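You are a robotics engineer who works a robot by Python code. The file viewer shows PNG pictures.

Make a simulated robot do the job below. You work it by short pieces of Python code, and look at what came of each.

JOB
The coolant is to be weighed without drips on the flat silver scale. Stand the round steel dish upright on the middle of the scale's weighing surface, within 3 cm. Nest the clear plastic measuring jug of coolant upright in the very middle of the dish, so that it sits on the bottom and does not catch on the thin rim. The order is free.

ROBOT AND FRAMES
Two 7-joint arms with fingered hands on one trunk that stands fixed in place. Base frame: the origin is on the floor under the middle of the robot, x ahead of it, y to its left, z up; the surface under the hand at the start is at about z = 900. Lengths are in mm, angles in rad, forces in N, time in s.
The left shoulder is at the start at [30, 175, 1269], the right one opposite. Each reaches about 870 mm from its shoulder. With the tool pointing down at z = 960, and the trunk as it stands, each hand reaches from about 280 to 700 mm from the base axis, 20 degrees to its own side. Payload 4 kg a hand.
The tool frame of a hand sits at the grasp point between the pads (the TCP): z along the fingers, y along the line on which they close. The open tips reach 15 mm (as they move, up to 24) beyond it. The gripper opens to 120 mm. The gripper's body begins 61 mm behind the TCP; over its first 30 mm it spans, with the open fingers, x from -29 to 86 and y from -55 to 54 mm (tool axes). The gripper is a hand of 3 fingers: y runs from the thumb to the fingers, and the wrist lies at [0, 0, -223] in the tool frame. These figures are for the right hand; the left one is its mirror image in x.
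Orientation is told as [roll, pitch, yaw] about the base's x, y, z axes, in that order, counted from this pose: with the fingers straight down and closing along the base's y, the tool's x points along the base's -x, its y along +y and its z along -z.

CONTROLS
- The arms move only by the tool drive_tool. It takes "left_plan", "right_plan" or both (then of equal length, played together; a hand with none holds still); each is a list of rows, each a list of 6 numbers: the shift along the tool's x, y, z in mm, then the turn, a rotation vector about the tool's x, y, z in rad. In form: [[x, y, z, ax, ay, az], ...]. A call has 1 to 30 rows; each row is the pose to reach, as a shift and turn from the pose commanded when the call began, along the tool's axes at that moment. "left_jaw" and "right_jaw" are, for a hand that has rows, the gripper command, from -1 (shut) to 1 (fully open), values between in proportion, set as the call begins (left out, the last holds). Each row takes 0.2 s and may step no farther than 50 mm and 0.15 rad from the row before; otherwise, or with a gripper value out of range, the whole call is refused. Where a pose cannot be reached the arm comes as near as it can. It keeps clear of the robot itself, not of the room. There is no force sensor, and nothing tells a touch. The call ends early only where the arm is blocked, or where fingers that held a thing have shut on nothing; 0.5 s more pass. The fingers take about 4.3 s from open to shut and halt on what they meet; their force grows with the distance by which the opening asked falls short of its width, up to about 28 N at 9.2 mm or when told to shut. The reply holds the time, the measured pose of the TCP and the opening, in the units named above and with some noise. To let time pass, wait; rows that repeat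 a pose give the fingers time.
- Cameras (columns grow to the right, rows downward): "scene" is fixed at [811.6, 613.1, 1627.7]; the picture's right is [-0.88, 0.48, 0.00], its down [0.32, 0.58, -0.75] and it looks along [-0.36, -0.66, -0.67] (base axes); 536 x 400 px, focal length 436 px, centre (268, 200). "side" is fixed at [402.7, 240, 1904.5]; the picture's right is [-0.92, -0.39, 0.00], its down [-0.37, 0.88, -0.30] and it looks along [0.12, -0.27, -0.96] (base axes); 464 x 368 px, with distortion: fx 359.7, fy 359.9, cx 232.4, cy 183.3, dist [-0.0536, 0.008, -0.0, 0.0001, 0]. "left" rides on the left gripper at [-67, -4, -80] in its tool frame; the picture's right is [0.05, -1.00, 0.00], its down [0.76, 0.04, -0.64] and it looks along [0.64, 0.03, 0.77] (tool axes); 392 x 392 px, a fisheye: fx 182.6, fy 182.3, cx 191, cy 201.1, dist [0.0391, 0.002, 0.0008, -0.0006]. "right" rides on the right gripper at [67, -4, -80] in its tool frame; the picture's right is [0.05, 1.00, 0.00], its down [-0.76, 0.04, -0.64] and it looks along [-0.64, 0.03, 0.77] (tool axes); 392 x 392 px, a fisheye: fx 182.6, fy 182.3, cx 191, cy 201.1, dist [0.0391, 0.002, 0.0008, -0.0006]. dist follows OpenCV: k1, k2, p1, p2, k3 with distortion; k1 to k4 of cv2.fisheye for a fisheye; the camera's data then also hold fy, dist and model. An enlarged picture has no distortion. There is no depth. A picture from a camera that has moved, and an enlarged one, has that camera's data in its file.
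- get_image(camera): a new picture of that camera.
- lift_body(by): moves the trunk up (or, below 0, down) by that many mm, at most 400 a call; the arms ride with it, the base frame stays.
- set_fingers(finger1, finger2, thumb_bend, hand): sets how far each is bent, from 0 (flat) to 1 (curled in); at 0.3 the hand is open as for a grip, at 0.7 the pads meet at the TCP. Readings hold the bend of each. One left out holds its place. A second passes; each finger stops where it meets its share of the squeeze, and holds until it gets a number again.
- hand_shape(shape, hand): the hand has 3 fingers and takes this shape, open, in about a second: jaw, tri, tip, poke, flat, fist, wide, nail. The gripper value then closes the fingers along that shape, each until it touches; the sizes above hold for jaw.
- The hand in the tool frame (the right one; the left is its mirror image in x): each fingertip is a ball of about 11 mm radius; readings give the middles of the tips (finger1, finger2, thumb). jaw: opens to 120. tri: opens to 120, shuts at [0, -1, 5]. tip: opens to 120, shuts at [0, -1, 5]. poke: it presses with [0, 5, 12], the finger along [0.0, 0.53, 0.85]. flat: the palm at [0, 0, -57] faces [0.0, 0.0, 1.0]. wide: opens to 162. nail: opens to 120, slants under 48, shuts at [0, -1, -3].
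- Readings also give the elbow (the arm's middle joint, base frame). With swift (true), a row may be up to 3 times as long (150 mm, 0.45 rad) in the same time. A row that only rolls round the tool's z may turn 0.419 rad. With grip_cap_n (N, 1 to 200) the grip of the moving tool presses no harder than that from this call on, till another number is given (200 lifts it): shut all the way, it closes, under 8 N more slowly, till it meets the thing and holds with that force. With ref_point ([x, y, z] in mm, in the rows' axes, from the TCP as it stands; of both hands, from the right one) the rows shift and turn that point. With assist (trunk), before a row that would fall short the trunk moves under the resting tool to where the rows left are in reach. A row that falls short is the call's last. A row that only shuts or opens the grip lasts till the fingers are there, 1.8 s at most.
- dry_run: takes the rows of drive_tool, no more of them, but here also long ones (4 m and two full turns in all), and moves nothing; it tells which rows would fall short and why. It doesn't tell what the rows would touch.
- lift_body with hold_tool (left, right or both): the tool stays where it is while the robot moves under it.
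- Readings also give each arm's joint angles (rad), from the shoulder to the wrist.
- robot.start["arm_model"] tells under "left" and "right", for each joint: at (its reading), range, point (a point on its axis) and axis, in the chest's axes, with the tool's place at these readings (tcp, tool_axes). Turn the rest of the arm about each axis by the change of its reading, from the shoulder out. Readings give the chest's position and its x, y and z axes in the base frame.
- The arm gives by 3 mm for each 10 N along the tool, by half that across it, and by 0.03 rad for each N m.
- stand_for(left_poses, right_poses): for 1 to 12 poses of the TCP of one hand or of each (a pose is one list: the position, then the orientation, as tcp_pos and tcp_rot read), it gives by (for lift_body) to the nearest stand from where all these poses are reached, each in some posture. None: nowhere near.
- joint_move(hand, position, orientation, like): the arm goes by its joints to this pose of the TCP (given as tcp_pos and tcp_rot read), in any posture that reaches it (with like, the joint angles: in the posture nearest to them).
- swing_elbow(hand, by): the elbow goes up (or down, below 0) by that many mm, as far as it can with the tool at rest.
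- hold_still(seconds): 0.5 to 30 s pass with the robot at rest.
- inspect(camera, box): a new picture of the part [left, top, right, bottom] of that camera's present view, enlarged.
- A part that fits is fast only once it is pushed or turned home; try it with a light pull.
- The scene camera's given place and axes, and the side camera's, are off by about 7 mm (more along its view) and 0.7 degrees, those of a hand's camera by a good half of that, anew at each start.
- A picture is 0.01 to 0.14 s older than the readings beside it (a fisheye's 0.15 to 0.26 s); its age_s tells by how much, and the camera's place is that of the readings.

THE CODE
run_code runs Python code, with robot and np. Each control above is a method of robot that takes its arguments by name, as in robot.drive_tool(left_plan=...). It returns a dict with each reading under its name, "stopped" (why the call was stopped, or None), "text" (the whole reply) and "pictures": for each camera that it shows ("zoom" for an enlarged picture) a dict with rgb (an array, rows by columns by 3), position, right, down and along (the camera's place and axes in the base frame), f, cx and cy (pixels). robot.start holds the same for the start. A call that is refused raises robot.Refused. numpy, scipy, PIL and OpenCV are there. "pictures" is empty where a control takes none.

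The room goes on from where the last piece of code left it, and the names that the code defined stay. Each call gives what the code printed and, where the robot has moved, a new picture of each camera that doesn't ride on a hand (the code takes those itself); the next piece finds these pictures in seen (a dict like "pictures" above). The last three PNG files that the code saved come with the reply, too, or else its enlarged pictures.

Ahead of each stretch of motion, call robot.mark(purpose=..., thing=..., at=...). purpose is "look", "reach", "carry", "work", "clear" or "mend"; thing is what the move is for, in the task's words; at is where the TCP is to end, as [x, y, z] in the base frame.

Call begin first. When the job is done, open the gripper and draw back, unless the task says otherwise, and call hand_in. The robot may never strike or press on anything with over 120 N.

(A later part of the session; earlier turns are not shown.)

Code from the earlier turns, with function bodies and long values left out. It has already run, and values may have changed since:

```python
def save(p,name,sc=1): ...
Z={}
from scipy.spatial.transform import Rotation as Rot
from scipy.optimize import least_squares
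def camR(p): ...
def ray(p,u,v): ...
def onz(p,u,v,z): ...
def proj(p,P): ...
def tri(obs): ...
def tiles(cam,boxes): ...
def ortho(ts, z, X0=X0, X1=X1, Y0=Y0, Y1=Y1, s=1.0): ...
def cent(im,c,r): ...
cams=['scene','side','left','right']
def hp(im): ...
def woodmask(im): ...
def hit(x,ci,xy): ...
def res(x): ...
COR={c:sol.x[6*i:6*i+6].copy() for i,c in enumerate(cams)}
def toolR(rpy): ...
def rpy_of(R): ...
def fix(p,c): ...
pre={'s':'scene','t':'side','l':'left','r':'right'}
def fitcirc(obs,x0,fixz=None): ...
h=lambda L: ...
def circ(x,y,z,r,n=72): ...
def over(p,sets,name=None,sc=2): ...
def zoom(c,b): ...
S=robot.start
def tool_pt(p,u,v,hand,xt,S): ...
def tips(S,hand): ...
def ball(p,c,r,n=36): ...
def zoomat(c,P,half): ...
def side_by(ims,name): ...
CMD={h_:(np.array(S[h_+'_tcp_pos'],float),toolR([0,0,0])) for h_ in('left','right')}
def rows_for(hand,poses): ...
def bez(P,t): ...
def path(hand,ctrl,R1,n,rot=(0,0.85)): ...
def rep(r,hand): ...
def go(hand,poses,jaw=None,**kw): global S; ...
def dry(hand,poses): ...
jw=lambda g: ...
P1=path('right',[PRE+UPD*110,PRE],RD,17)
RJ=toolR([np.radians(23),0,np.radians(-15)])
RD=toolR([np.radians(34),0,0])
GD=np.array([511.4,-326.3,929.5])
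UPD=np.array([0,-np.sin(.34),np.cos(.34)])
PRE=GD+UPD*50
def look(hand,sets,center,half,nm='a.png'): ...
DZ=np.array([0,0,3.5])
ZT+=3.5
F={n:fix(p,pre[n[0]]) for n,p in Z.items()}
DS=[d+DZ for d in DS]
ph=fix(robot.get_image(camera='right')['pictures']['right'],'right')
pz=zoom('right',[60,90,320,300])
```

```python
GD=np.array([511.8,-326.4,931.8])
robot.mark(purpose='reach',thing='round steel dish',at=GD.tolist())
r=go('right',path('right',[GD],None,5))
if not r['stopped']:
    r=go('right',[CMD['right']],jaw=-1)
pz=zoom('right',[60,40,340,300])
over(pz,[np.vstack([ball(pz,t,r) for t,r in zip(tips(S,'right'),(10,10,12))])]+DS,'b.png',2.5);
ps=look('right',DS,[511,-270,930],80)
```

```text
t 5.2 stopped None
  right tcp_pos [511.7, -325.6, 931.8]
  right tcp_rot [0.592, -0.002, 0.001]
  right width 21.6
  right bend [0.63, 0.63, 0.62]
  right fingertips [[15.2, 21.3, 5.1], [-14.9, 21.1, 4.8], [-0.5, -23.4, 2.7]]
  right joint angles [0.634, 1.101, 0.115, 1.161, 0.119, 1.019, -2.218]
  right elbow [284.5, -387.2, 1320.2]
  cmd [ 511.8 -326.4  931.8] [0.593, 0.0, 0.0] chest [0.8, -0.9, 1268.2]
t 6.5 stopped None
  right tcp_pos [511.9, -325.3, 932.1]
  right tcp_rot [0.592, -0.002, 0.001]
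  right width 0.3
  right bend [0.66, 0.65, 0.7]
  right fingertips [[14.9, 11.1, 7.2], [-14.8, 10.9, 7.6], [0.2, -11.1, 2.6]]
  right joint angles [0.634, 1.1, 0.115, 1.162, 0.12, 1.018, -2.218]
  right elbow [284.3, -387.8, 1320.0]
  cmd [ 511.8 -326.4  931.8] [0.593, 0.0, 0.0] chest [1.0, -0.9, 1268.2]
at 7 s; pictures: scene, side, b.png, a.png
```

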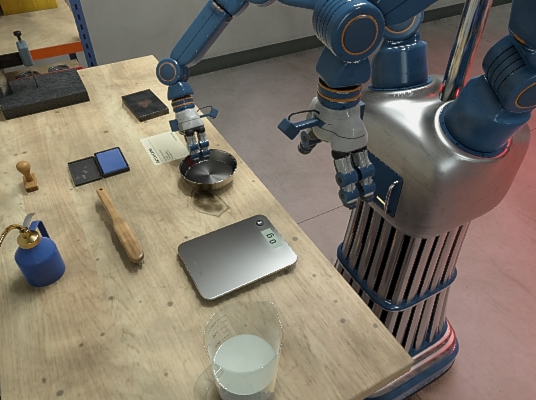

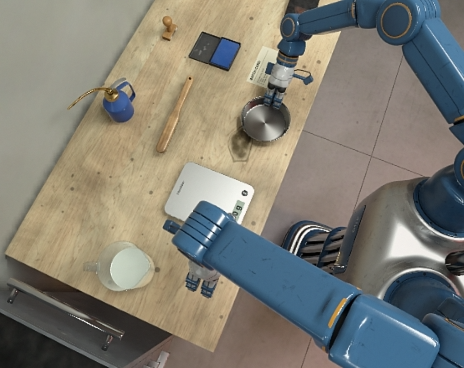

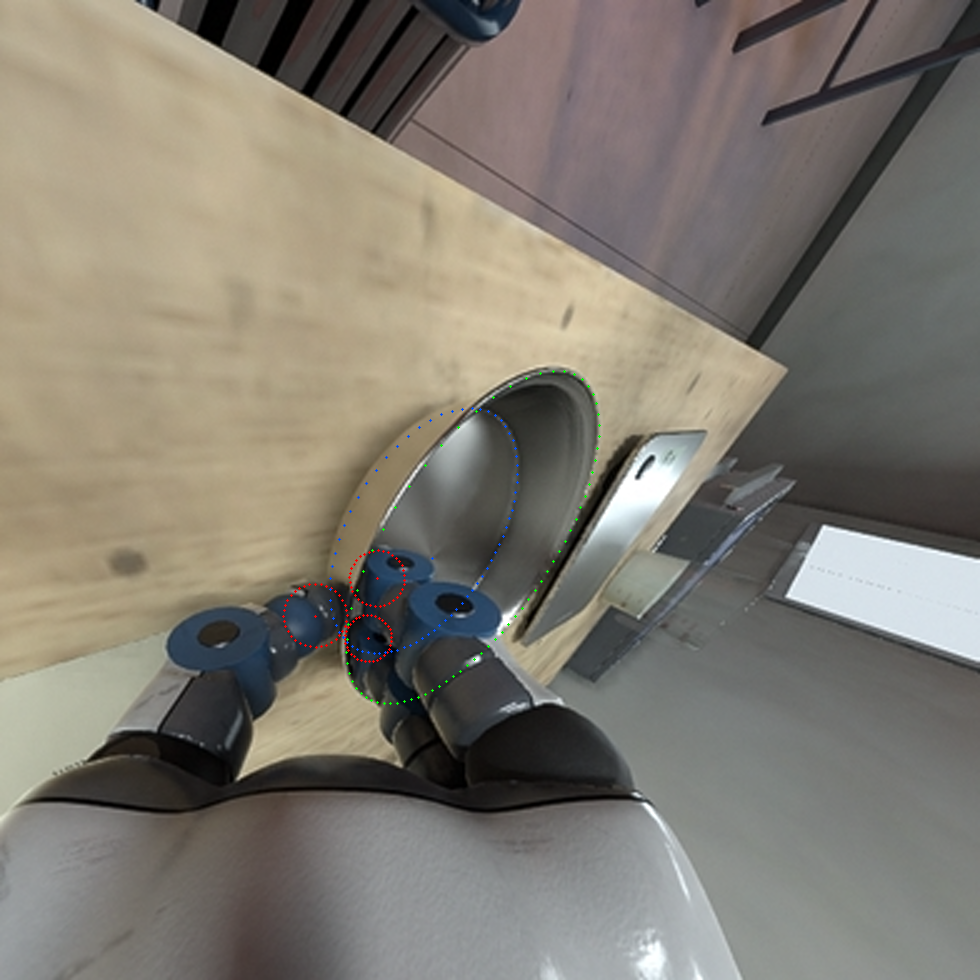

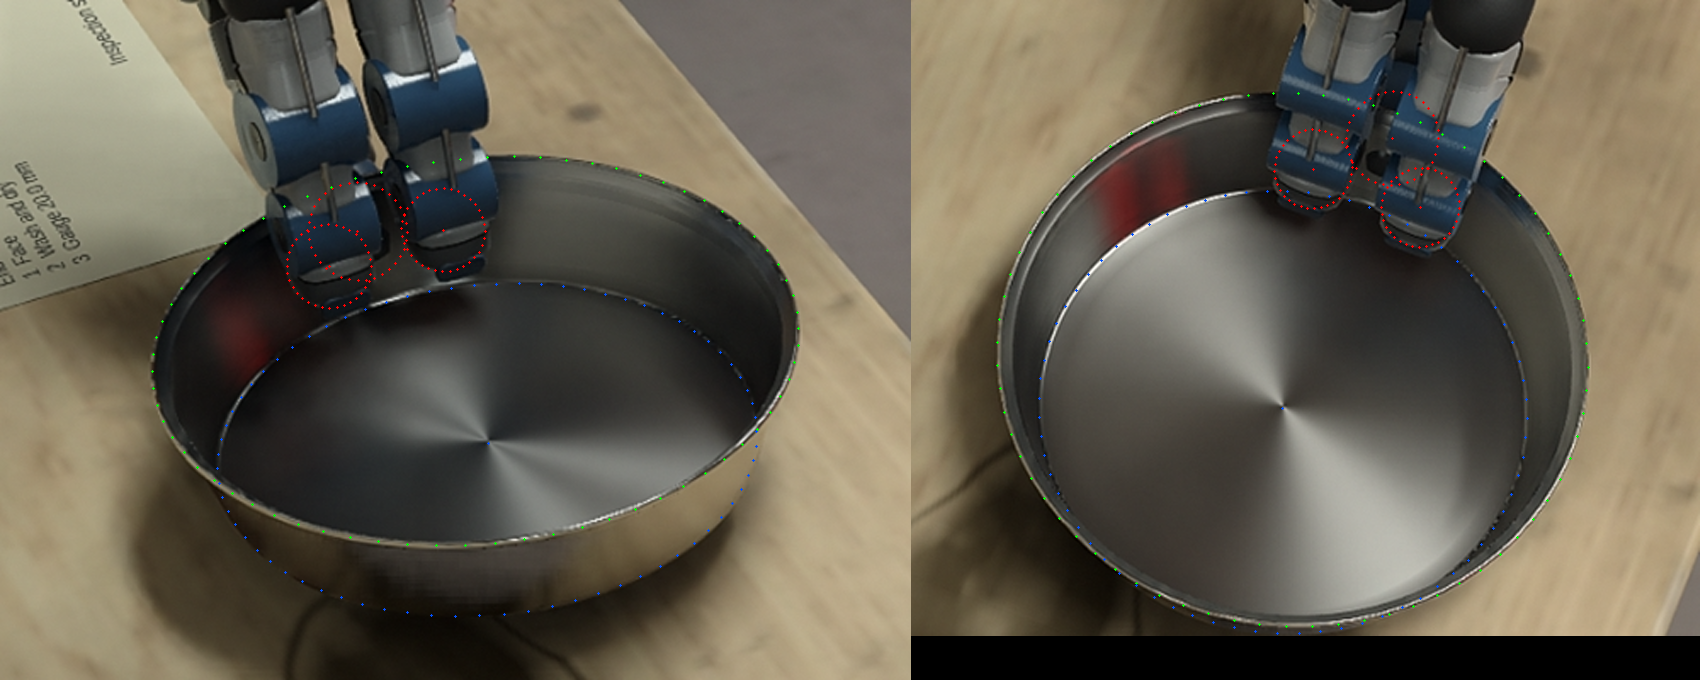

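```python
TGT=np.array([582.,30.4]); ZS=917.5
PLD=GD+np.r_[TGT-[511.4,-255.5],ZS-ZT]
robot.mark(purpose='carry',thing='round steel dish',at=PLD.tolist())
S0=S
r=go('right',path('right',[GD+[0,0,35],GD+[3,12,55]],None,5))
d=np.array(S['right_tcp_pos'])-S0['right_tcp_pos']
DS2=[x+d for x in DS]
pz=zoom('right',[110,60,320,270])
over(pz,[np.vstack([ball(pz,t,r) for t,r in zip(tips(S,'right'),(10,10,12))])]+DS2,'b.png',2.5);
ps=look('right',DS2,[514,-250,960],90)
```

```text
t 7.9 stopped None
  right tcp_pos [515.8, -314.6, 988.0]
  right tcp_rot [0.591, 0.002, 0.002]
  right width 1.7
  right bend [0.67, 0.67, 0.74]
  right fingertips [[14.5, 9.3, 6.3], [-15.1, 8.2, 6.8], [0.0, -10.2, 2.1]]
  right joint angles [0.576, 0.97, 0.094, 1.26, 0.154, 1.04, -2.176]
  right elbow [280.4, -376.3, 1361.1]
  cmd [ 514.8 -314.4  986.8] [0.593, 0.0, 0.0] chest [1.2, -1.2, 1268.5]
at 8 s; pictures: scene, side, b.png, a.png
```

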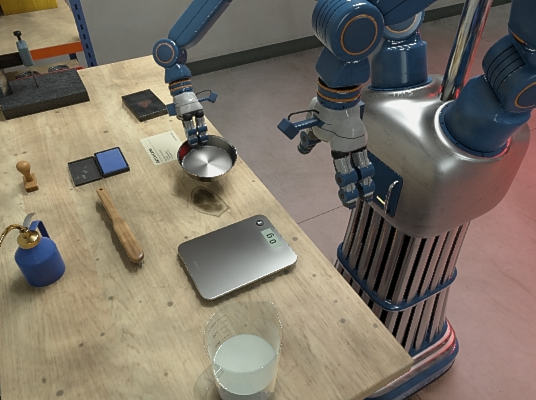

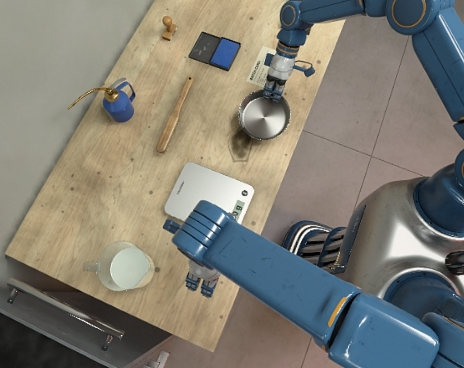

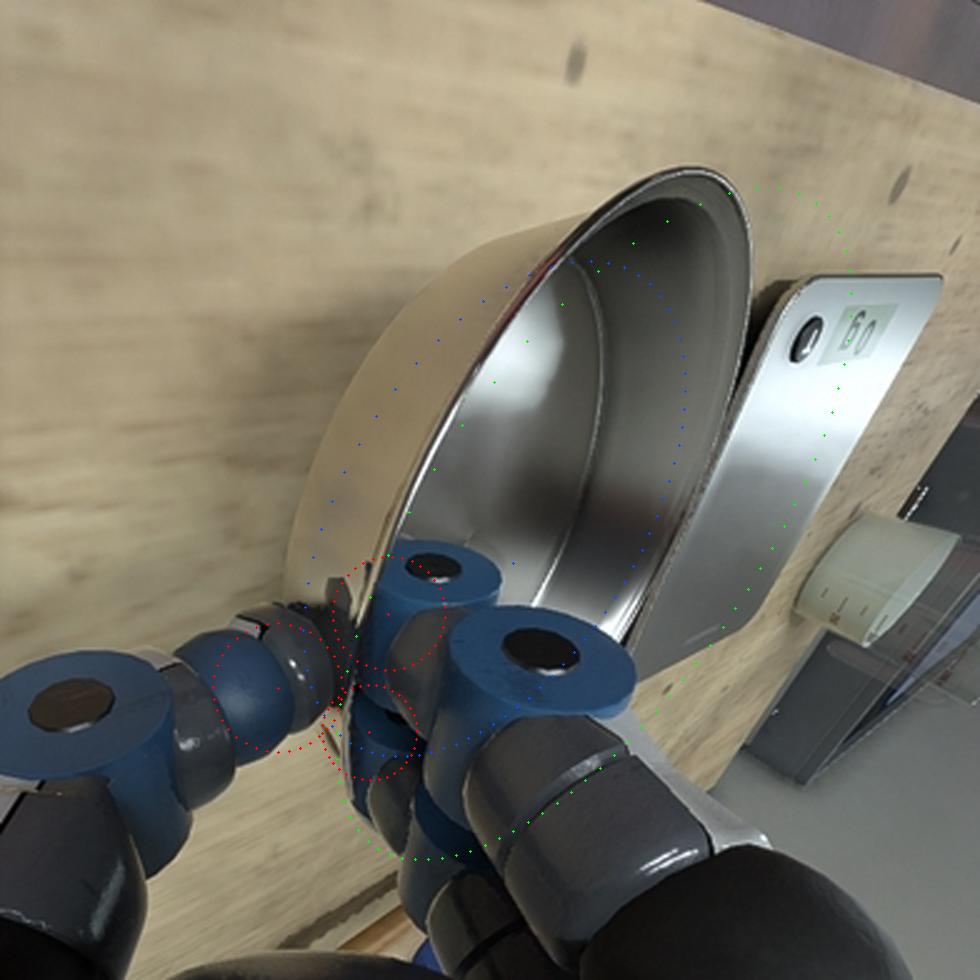

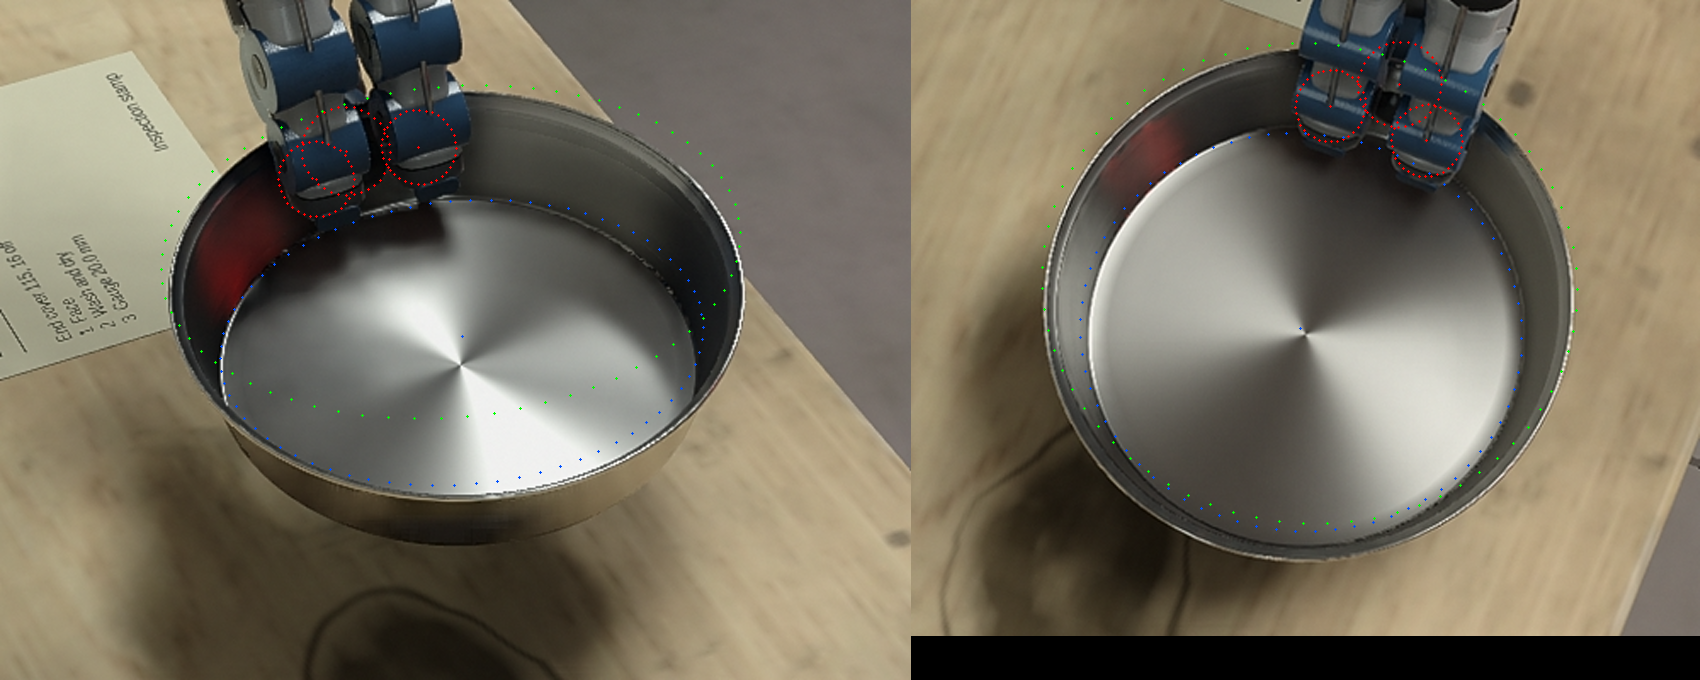

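```python
def posefit(feats,x0):
    # feats: (pic, height, radius, pts); x = base centre + tilt (rx, ry)
    def r(x):
        n=Rot.from_rotvec([x[3],x[4],0]).apply([0,0,1]); out=[]
        for p,hh,rad,pts in feats:
            c=x[:3]+n*hh
            if rad==0:
                o,d=ray(p,*pts[0]); v=c-o; out+=list(2*(v-d*(v@d))); continue
            C=c+Rot.from_rotvec([x[3],x[4],0]).apply(circ(0,0,0,rad,720))
            for u,v in pts:
                o,d=ray(p,u,v); V=C-o; E=V-np.outer(V@d,d); i=np.linalg.norm(E,axis=1).argmin()
                tg=E[(i+1)%720]-E[i-1]; nn=np.cross(tg,d); out.append(E[i]@nn/np.linalg.norm(nn))
        return out
    s=least_squares(r,x0,x_scale=[1,1,1,.01,.01],loss='soft_l1'); return s.x[:3],np.degrees(s.x[3:]),np.abs(s.fun).max()
A=lambda L:[(u/1.7,v/1.7) for u,v in L]; B=lambda L:[((u-911)/1.7,v/1.7) for u,v in L]; Cc=lambda L:[(u/2.5,v/2.5) for u,v in L]
print(posefit([(ps['scene'],11.6,0,A([(461,364)])),(ps['side'],11.6,0,B([(1305,335)])),
 (ps['scene'],41.6,75,A([(169,295),(745,285),(470,499),(600,117),(230,171),(650,443),(280,454)])),
 (ps['side'],41.6,75,B([(1043,300),(1574,300),(1310,561),(1200,73)])),
 (pz,41.6,75,Cc([(695,167),(753,270),(700,497),(550,251)]))],[515,-245,945,-.15,0]))
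```

```text
(array([ 514.84, -251.67,  942.94]), array([-9.79, -0.2 ]), np.float64(1.8300639484466423))
at 8 s; pictures: none, as the robot has not moved
```

```python
RD2=toolR([np.radians(42.5),0,0]); PLD=np.array([582.5,30.4-69.6,950.8])
robot.mark(purpose='carry',thing='round steel dish',at=PLD.tolist())
p0=CMD['right'][0]
P=path('right',[p0+[10,50,30],PLD+[0,0,85],PLD+[0,0,55],PLD],RD2,19,rot=(0,.5))
print(np.array([p for p,_ in P])); dry('right',P)
```

```text
[[ 515.26 -312.16  988.07]
 [ 516.68 -305.51  991.2 ]
 [ 519.11 -294.72  995.18]
 [ 522.48 -280.21  999.41]
 [ 526.69 -262.55 1003.54]
 [ 531.59 -242.29 1007.36]
 [ 537.05 -219.99 1010.71]
 [ 542.93 -196.23 1013.43]
 [ 549.06 -171.57 1015.33]
 [ 555.32 -146.59 1016.2 ]
 [ 561.53 -121.88 1015.77]
 [ 567.53  -98.11 1013.59]
 [ 573.11  -76.1  1008.92]
 [ 577.87  -57.33 1000.48]
 [ 581.04  -44.9   987.24]
 [ 582.23  -40.24  972.61]
 [ 582.48  -39.29  960.9 ]
 [ 582.5   -39.2   953.42]
 [ 582.5   -39.2   950.8 ]]
every row is in reach
right fingertips at the last pose, as now bent (base frame): [[568.0, -28.0, 953.0], [597.0, -28.0, 953.0], [582.0, -45.0, 943.0]]
at 8 s; pictures: scene, side
```

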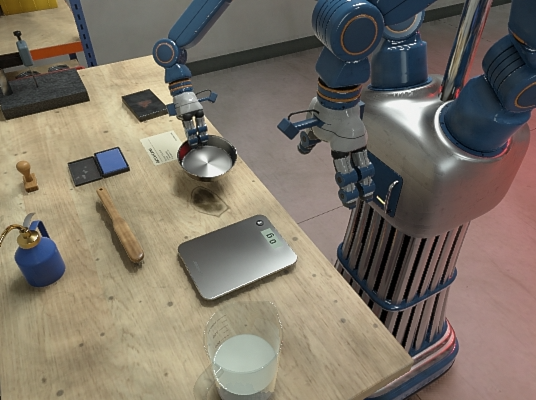

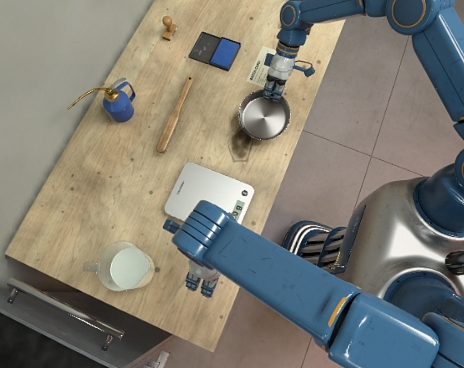

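```python
r=go('right',P)
def dishsets(x,y,z): return [circ(x,y,z+41.6,74.8),np.vstack([circ(x,y,z+11.6,63.5),[x,y,z+11.6]])]
DS=dishsets(*TGT,ZS)
pz=zoom('right',[70,40,320,290])
over(pz,[np.vstack([ball(pz,t,r) for t,r in zip(tips(S,'right'),(10,10,12))])]+DS,'b.png',2.5);
ps=look('right',DS,[565,20,935],105)
```

```text
t 10.0 stopped stopped in row 9 (right hand): the held thing left the tool; the commanded pose is now the measured one
  right tcp_pos [547.7, -178.5, 1015.1]
  right tcp_rot [0.736, -0.001, 0.003]
  right width 0.0
  right bend [0.77, 0.77, 0.71]
  right fingertips [[19.5, -0.4, 3.4], [-19.0, -1.4, 1.8], [0.2, -1.4, -2.5]]
  right joint angles [0.447, 0.998, 0.204, 1.337, 0.239, 0.958, -2.049]
  right elbow [302.4, -343.4, 1368.0]
  cmd [582.5 -39.2 950.8] [0.742, 0.0, 0.0] chest [1.2, -0.6, 1268.5]
t: 10.0
left_tcp_pos: [469.0, 186.1, 1208.6]
left_tcp_rot: [-0.002, 0.001, -0.001]
left_width: 119.9
left_shape: jaw
left_bend: [0.3, 0.3, 0.3]
left_fingertips: [[-14.5, 71.0, 5.1], [15.3, 71.2, 5.5], [0.1, -72.1, 2.5]]
left_joint angles: [-0.311, 0.408, -0.265, 1.74, -0.284, 1.047, 1.782]
left_elbow: [189.5, 234.8, 1554.7]
right_tcp_pos: [547.7, -178.5, 1015.1]
right_tcp_rot: [0.736, -0.001, 0.003]
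right_width: 0.0
right_shape: jaw
right_bend: [0.77, 0.77, 0.71]
right_fingertips: [[19.5, -0.4, 3.4], [-19.0, -1.4, 1.8], [0.2, -1.4, -2.5]]
right_joint angles: [0.447, 0.998, 0.204, 1.337, 0.239, 0.958, -2.049]
right_elbow: [302.4, -343.4, 1368.0]
right joints allow a turn about the tool's z of: [5.585, -1.571]
trunk travel left (down, up): [-331.0, 209.0]
chest position: [1.2, -0.6, 1268.5]
chest axes: [[1.0, 0.0, -0.0007], [0.0, 1.0, -0.0003], [0.0007, 0.0003, 1.0]]
stopped in row 9 (right hand): the held thing left the tool; the commanded pose is now the measured one
at 10 s; pictures: scene, side, b.png, a.png
```

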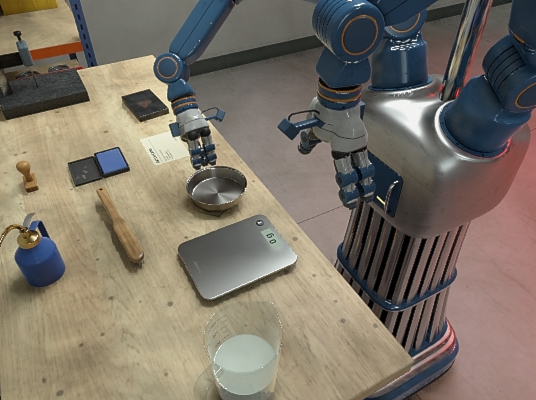

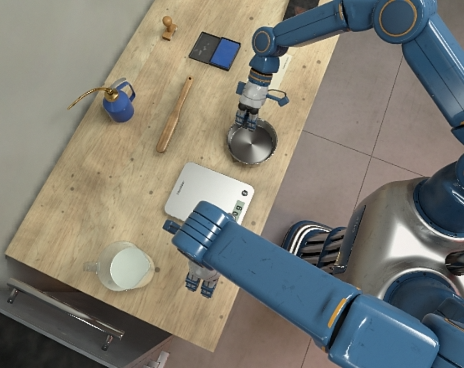

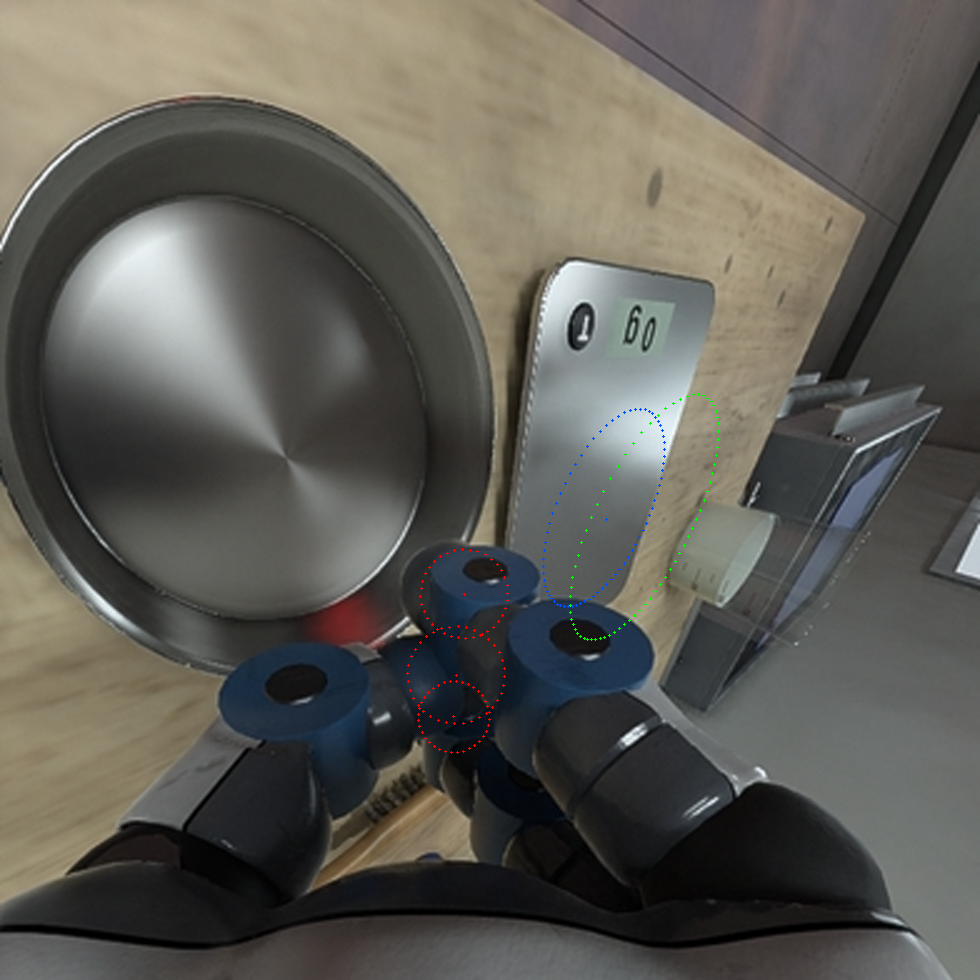

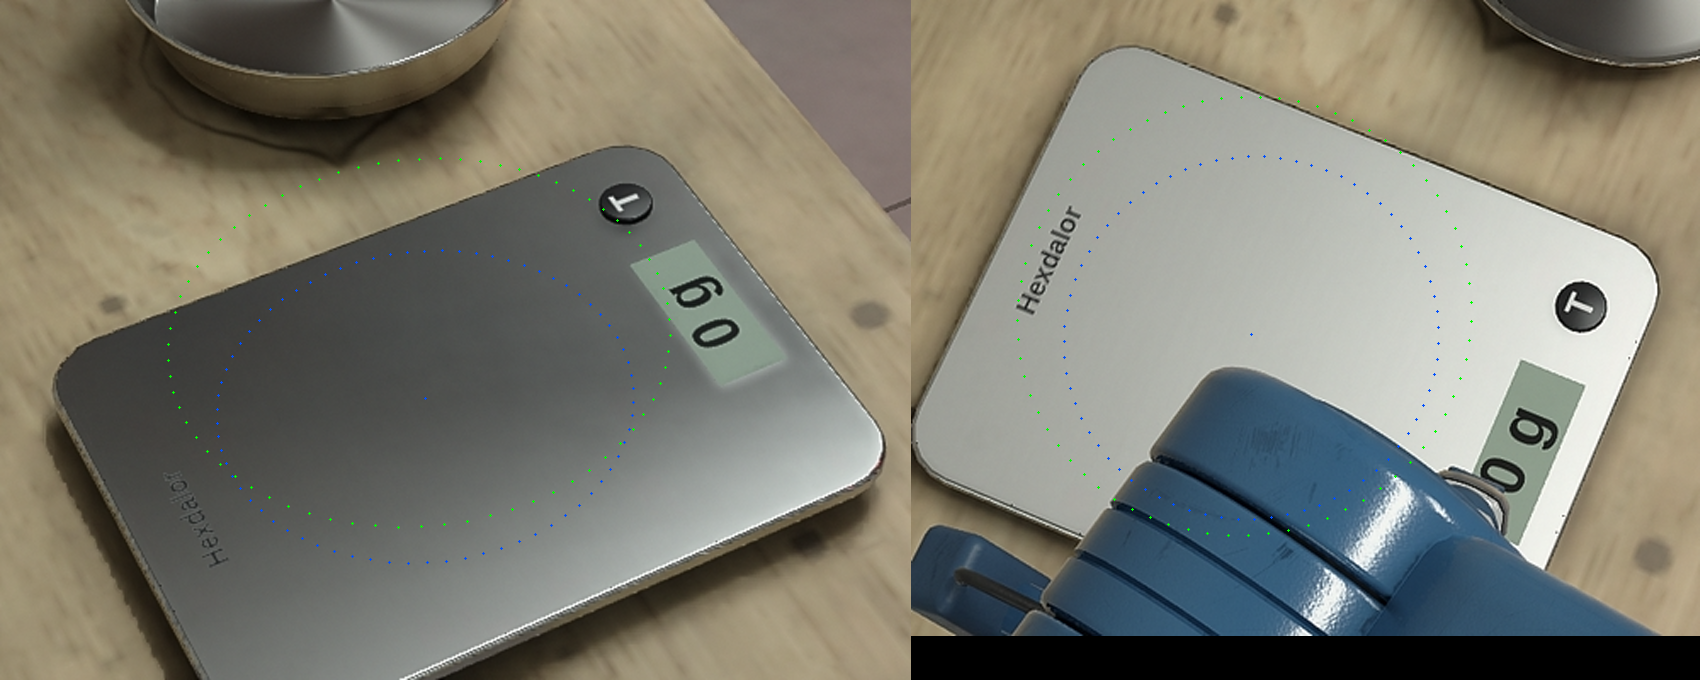

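```python
CMD['right']=(np.array(S['right_tcp_pos'],float),toolR(S['right_tcp_rot']))
c0=onz(pz,287/2.5,459/2.5,ZT+11.6); print(c0)
q=zoom('right',[110,60,320,270])
print('pinch: finger caps',tool_pt(q,433/2.5,567/2.5,'right',28.5,S),tool_pt(q,541/2.5,650/2.5,'right',29,S),'thumb',tool_pt(q,71/2.5,706/2.5,'right',16,S))
DS=dishsets(c0[0],c0[1],ZT)
ps=look('right',DS,[c0[0],c0[1]+20,925],100)
# left finger joints, open
tp=tips(S,'left'); pl=zoomat('scene',tp.mean(0)+[0,0,30],85); hl=fix(robot.get_image(camera='left')['pictures']['left'],'left')
side_by([over(pl,[tp],sc=2),over(hl,[tp],sc=2)],'b.png')
```

```text
[ 522.92 -170.13  911.18]
pinch: finger caps [28.5  12.58 -3.55] [ 29.    23.6  -25.01] thumb [ 16.   -37.44 -24.27]
at 10 s; pictures: a.png, b.png
```

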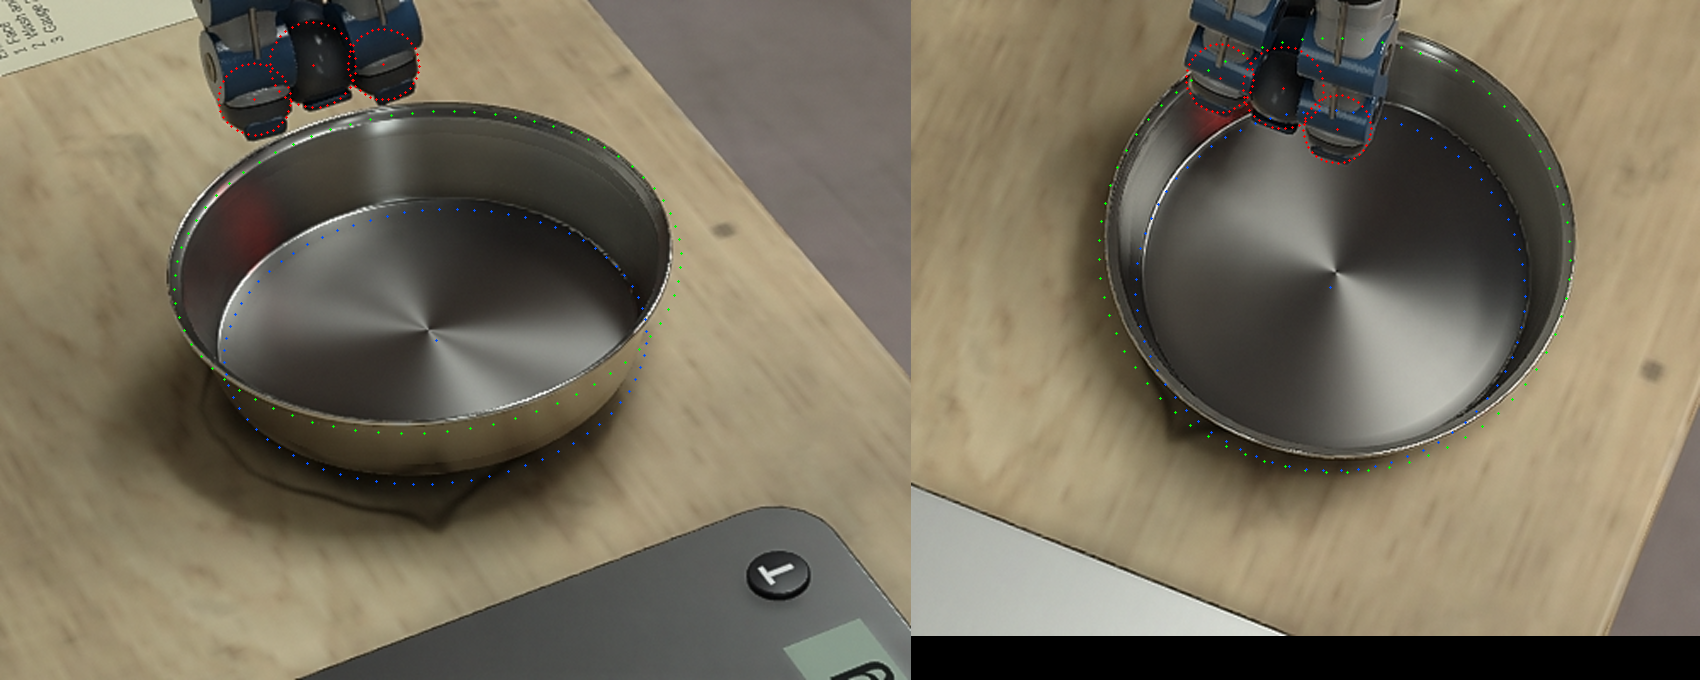

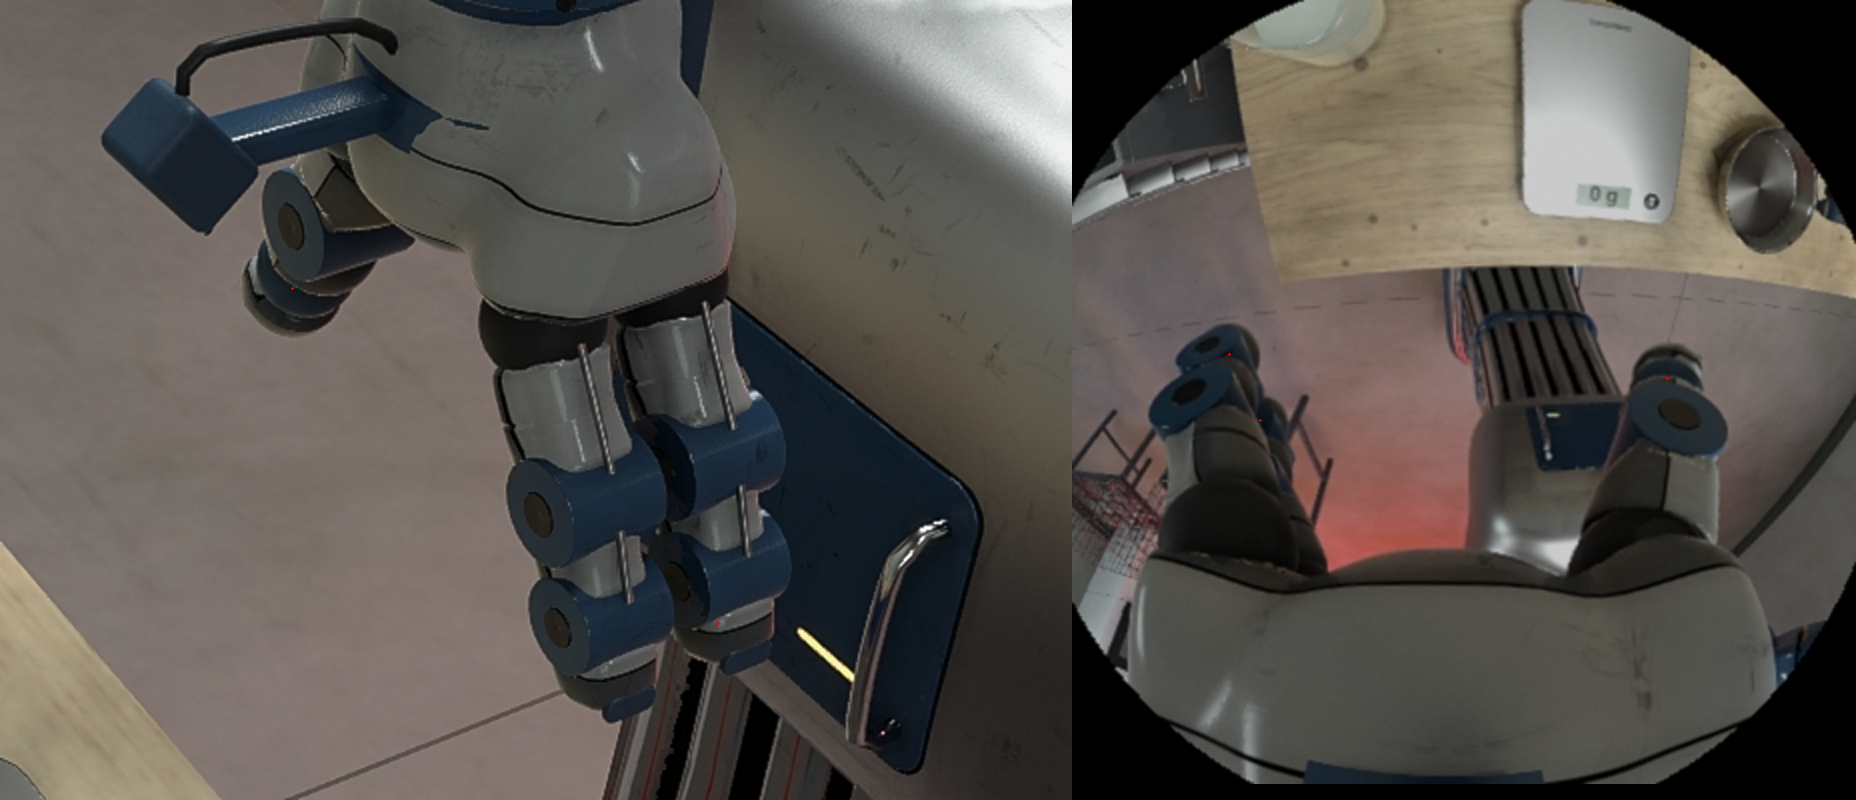

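```python
c0,e=tri([(ps['scene'],428/1.7,330/1.7),(ps['side'],(1336-911)/1.7,272/1.7)]); print(c0,e)
DS=dishsets(c0[0],c0[1],ZT)
RL=toolR([np.radians(-18),0,0]); GL=np.array([c0[0],c0[1]+68.6,926.5]); UPL=np.array([0,np.sin(.33),np.cos(.33)])
PRE=GL+UPL*50
PL=path('left',[PRE+UPL*120,PRE],RL,19)
PR=path('right',[CMD['right'][0]+[0,-50,50],np.array([490,-340,1140.])],toolR([0.15,0,0]),12); PR+= [PR[-1]]*7
print(robot.dry_run(left_plan=rows_for('left',PL+[(GL,RL)]),right_plan=rows_for('right',PR+PR[-1:]))['text'])
```

```text
[ 523.24 -175.83  911.3 ] [0.08906170863032467, 0.08906170863033934]
every row is in reach
left fingertips at the last pose, as now bent (base frame): [[537.0, -40.0, 901.0], [507.0, -40.0, 901.0], [522.0, -175.0, 947.0]]
right fingertips at the last pose, as now bent (base frame): [[471.0, -340.0, 1137.0], [509.0, -341.0, 1138.0], [490.0, -342.0, 1142.0]]
at 10 s; pictures: scene, side
```

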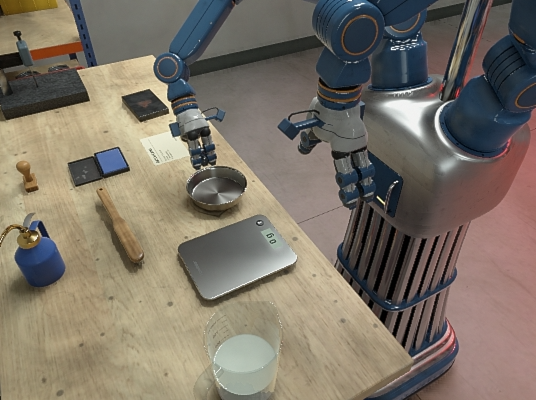

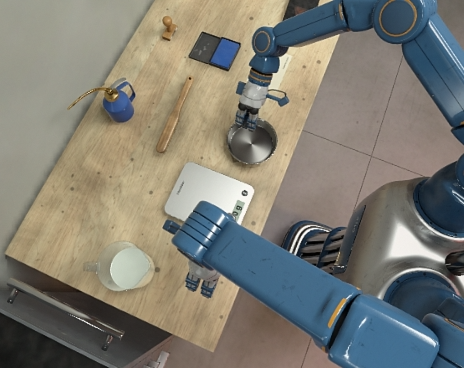

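```python
robot.mark(purpose='mend',thing='round steel dish',at=GL.tolist())
S=r=robot.drive_tool(left_plan=rows_for('left',PL),right_plan=rows_for('right',PR),left_jaw=jw(22),right_jaw=jw(104))
CMD['left']=PL[-1]; CMD['right']=PR[-1]; rep(r,'left'); rep(r,'right')
def hand_pic(hand,sets,box=None,sc=2.2):
    p=fix(robot.get_image(camera=hand)['pictures'][hand],hand) if box is None else zoom(hand,box)
    return p,over(p,[np.vstack([ball(p,t,r) for t,r in zip(tips(S,hand),(10,10,12))])]+sets,sc=sc)
ps=look('left',DS,[523,-130,950],90)
pl,il=hand_pic('left',DS); pr,ir=hand_pic('right',DS); side_by([il,ir],'b.png')
```

```text
t 14.3 stopped None
  left tcp_pos [523.2, -88.8, 974.9]
  left tcp_rot [-0.309, 0.002, -0.005]
  left width 22.7
  left bend [0.63, 0.63, 0.62]
  left fingertips [[-14.9, 21.6, 5.9], [15.2, 22.1, 5.1], [0.0, -22.9, 3.2]]
  left joint angles [-0.344, 1.176, -0.058, 1.391, 0.024, 0.59, 1.869]
  left elbow [335.2, 106.7, 1393.3]
  cmd [523.24 -91.03 973.8 ] [-0.314, 0.0, 0.0] chest [0.9, -0.9, 1268.6]
t 14.3 stopped None
  right tcp_pos [489.0, -339.6, 1137.6]
  right tcp_rot [0.151, -0.001, -0.003]
  right width 105.5
  right bend [0.36, 0.35, 0.35]
  right fingertips [[15.0, 61.9, 5.3], [-16.3, 63.4, 5.3], [0.1, -64.2, 3.8]]
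  right joint angles [0.255, 0.525, -0.101, 1.55, -0.162, 1.005, -1.827]
  right elbow [223.7, -317.2, 1504.7]
  cmd [ 490. -340. 1140.] [0.15, 0.0, 0.0] chest [0.9, -0.9, 1268.6]
at 14 s; pictures: scene, side, a.png, b.png
```

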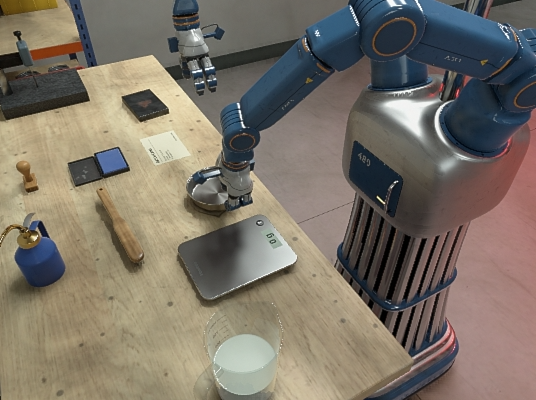

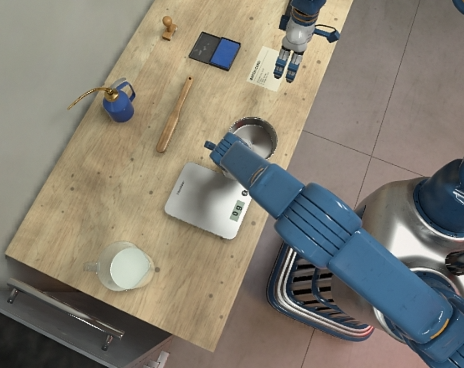

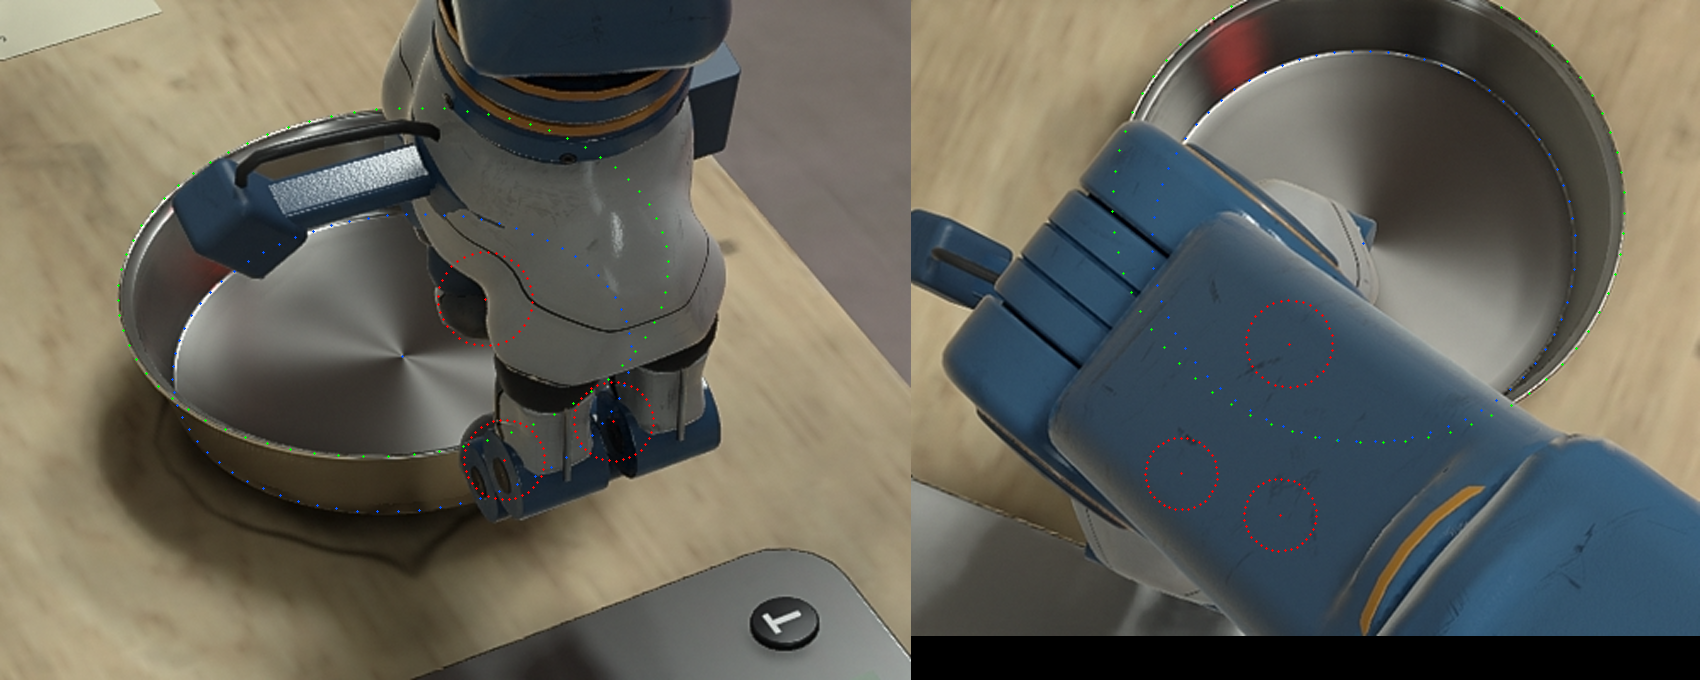

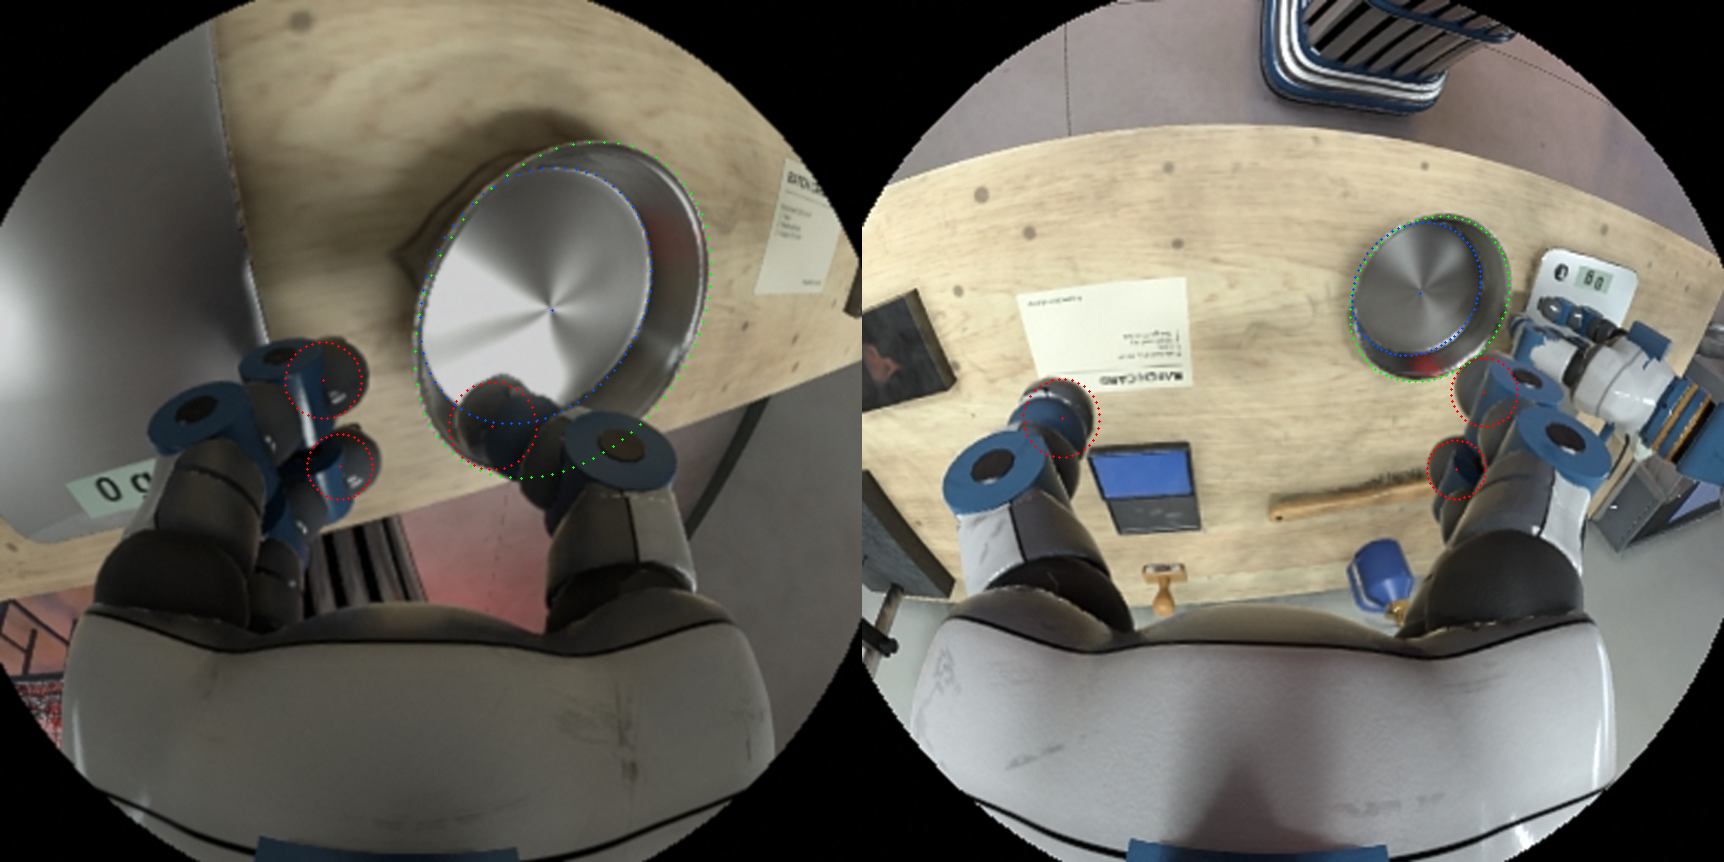

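```python
print('at 105: caps',tool_pt(pr,(1526-862)/2.2,378/2.2,'right',28.5,S),tool_pt(pr,(1566-862)/2.2,438/2.2,'right',29,S),'thumb',tool_pt(pr,(992-862)/2.2,465/2.2,'right',16,S))
robot.mark(purpose='mend',thing='round steel dish',at=GL.tolist())
r=go('left',path('left',[GL],None,5))
if not r['stopped']:
    r=go('left',[CMD['left']],jaw=-1,grip_cap_n=22)
ps=look('left',DS,[523,-160,930],90)
pl,il=hand_pic('left',DS,[90,70,310,290]); pr,ir=hand_pic('right',DS,[215,85,335,205]); side_by([il,ir],'b.png')
```

```text
at 105: caps [28.5  63.36 -7.95] [ 29.    60.04 -32.58] thumb [ 16.   -60.51 -33.7 ]
t 15.9 stopped None
  left tcp_pos [522.5, -106.1, 927.1]
  left tcp_rot [-0.309, 0.002, -0.005]
  left width 22.7
  left bend [0.63, 0.63, 0.62]
  left fingertips [[-14.9, 21.6, 5.9], [15.2, 22.1, 5.1], [0.0, -22.9, 3.2]]
  left joint angles [-0.325, 1.304, -0.03, 1.312, -0.021, 0.541, 1.902]
  left elbow [342.1, 93.4, 1353.0]
  cmd [ 523.24 -107.23  926.5 ] [-0.314, 0.0, 0.0] chest [1.0, -1.2, 1268.5]
t 18.0 stopped None
  left tcp_pos [522.3, -105.7, 927.6]
  left tcp_rot [-0.308, 0.002, -0.005]
  left width 1.3
  left bend [0.66, 0.67, 0.69]
  left fingertips [[-15.0, 7.9, 6.9], [16.3, 7.3, 7.6], [0.1, -11.5, 2.9]]
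  left joint angles [-0.326, 1.302, -0.031, 1.314, -0.021, 0.541, 1.904]
  left elbow [342.8, 95.2, 1356.5]
  cmd [ 523.24 -107.23  926.5 ] [-0.314, 0.0, 0.0] chest [1.2, -1.2, 1268.6]
at 18 s; pictures: scene, side, a.png, b.png
```

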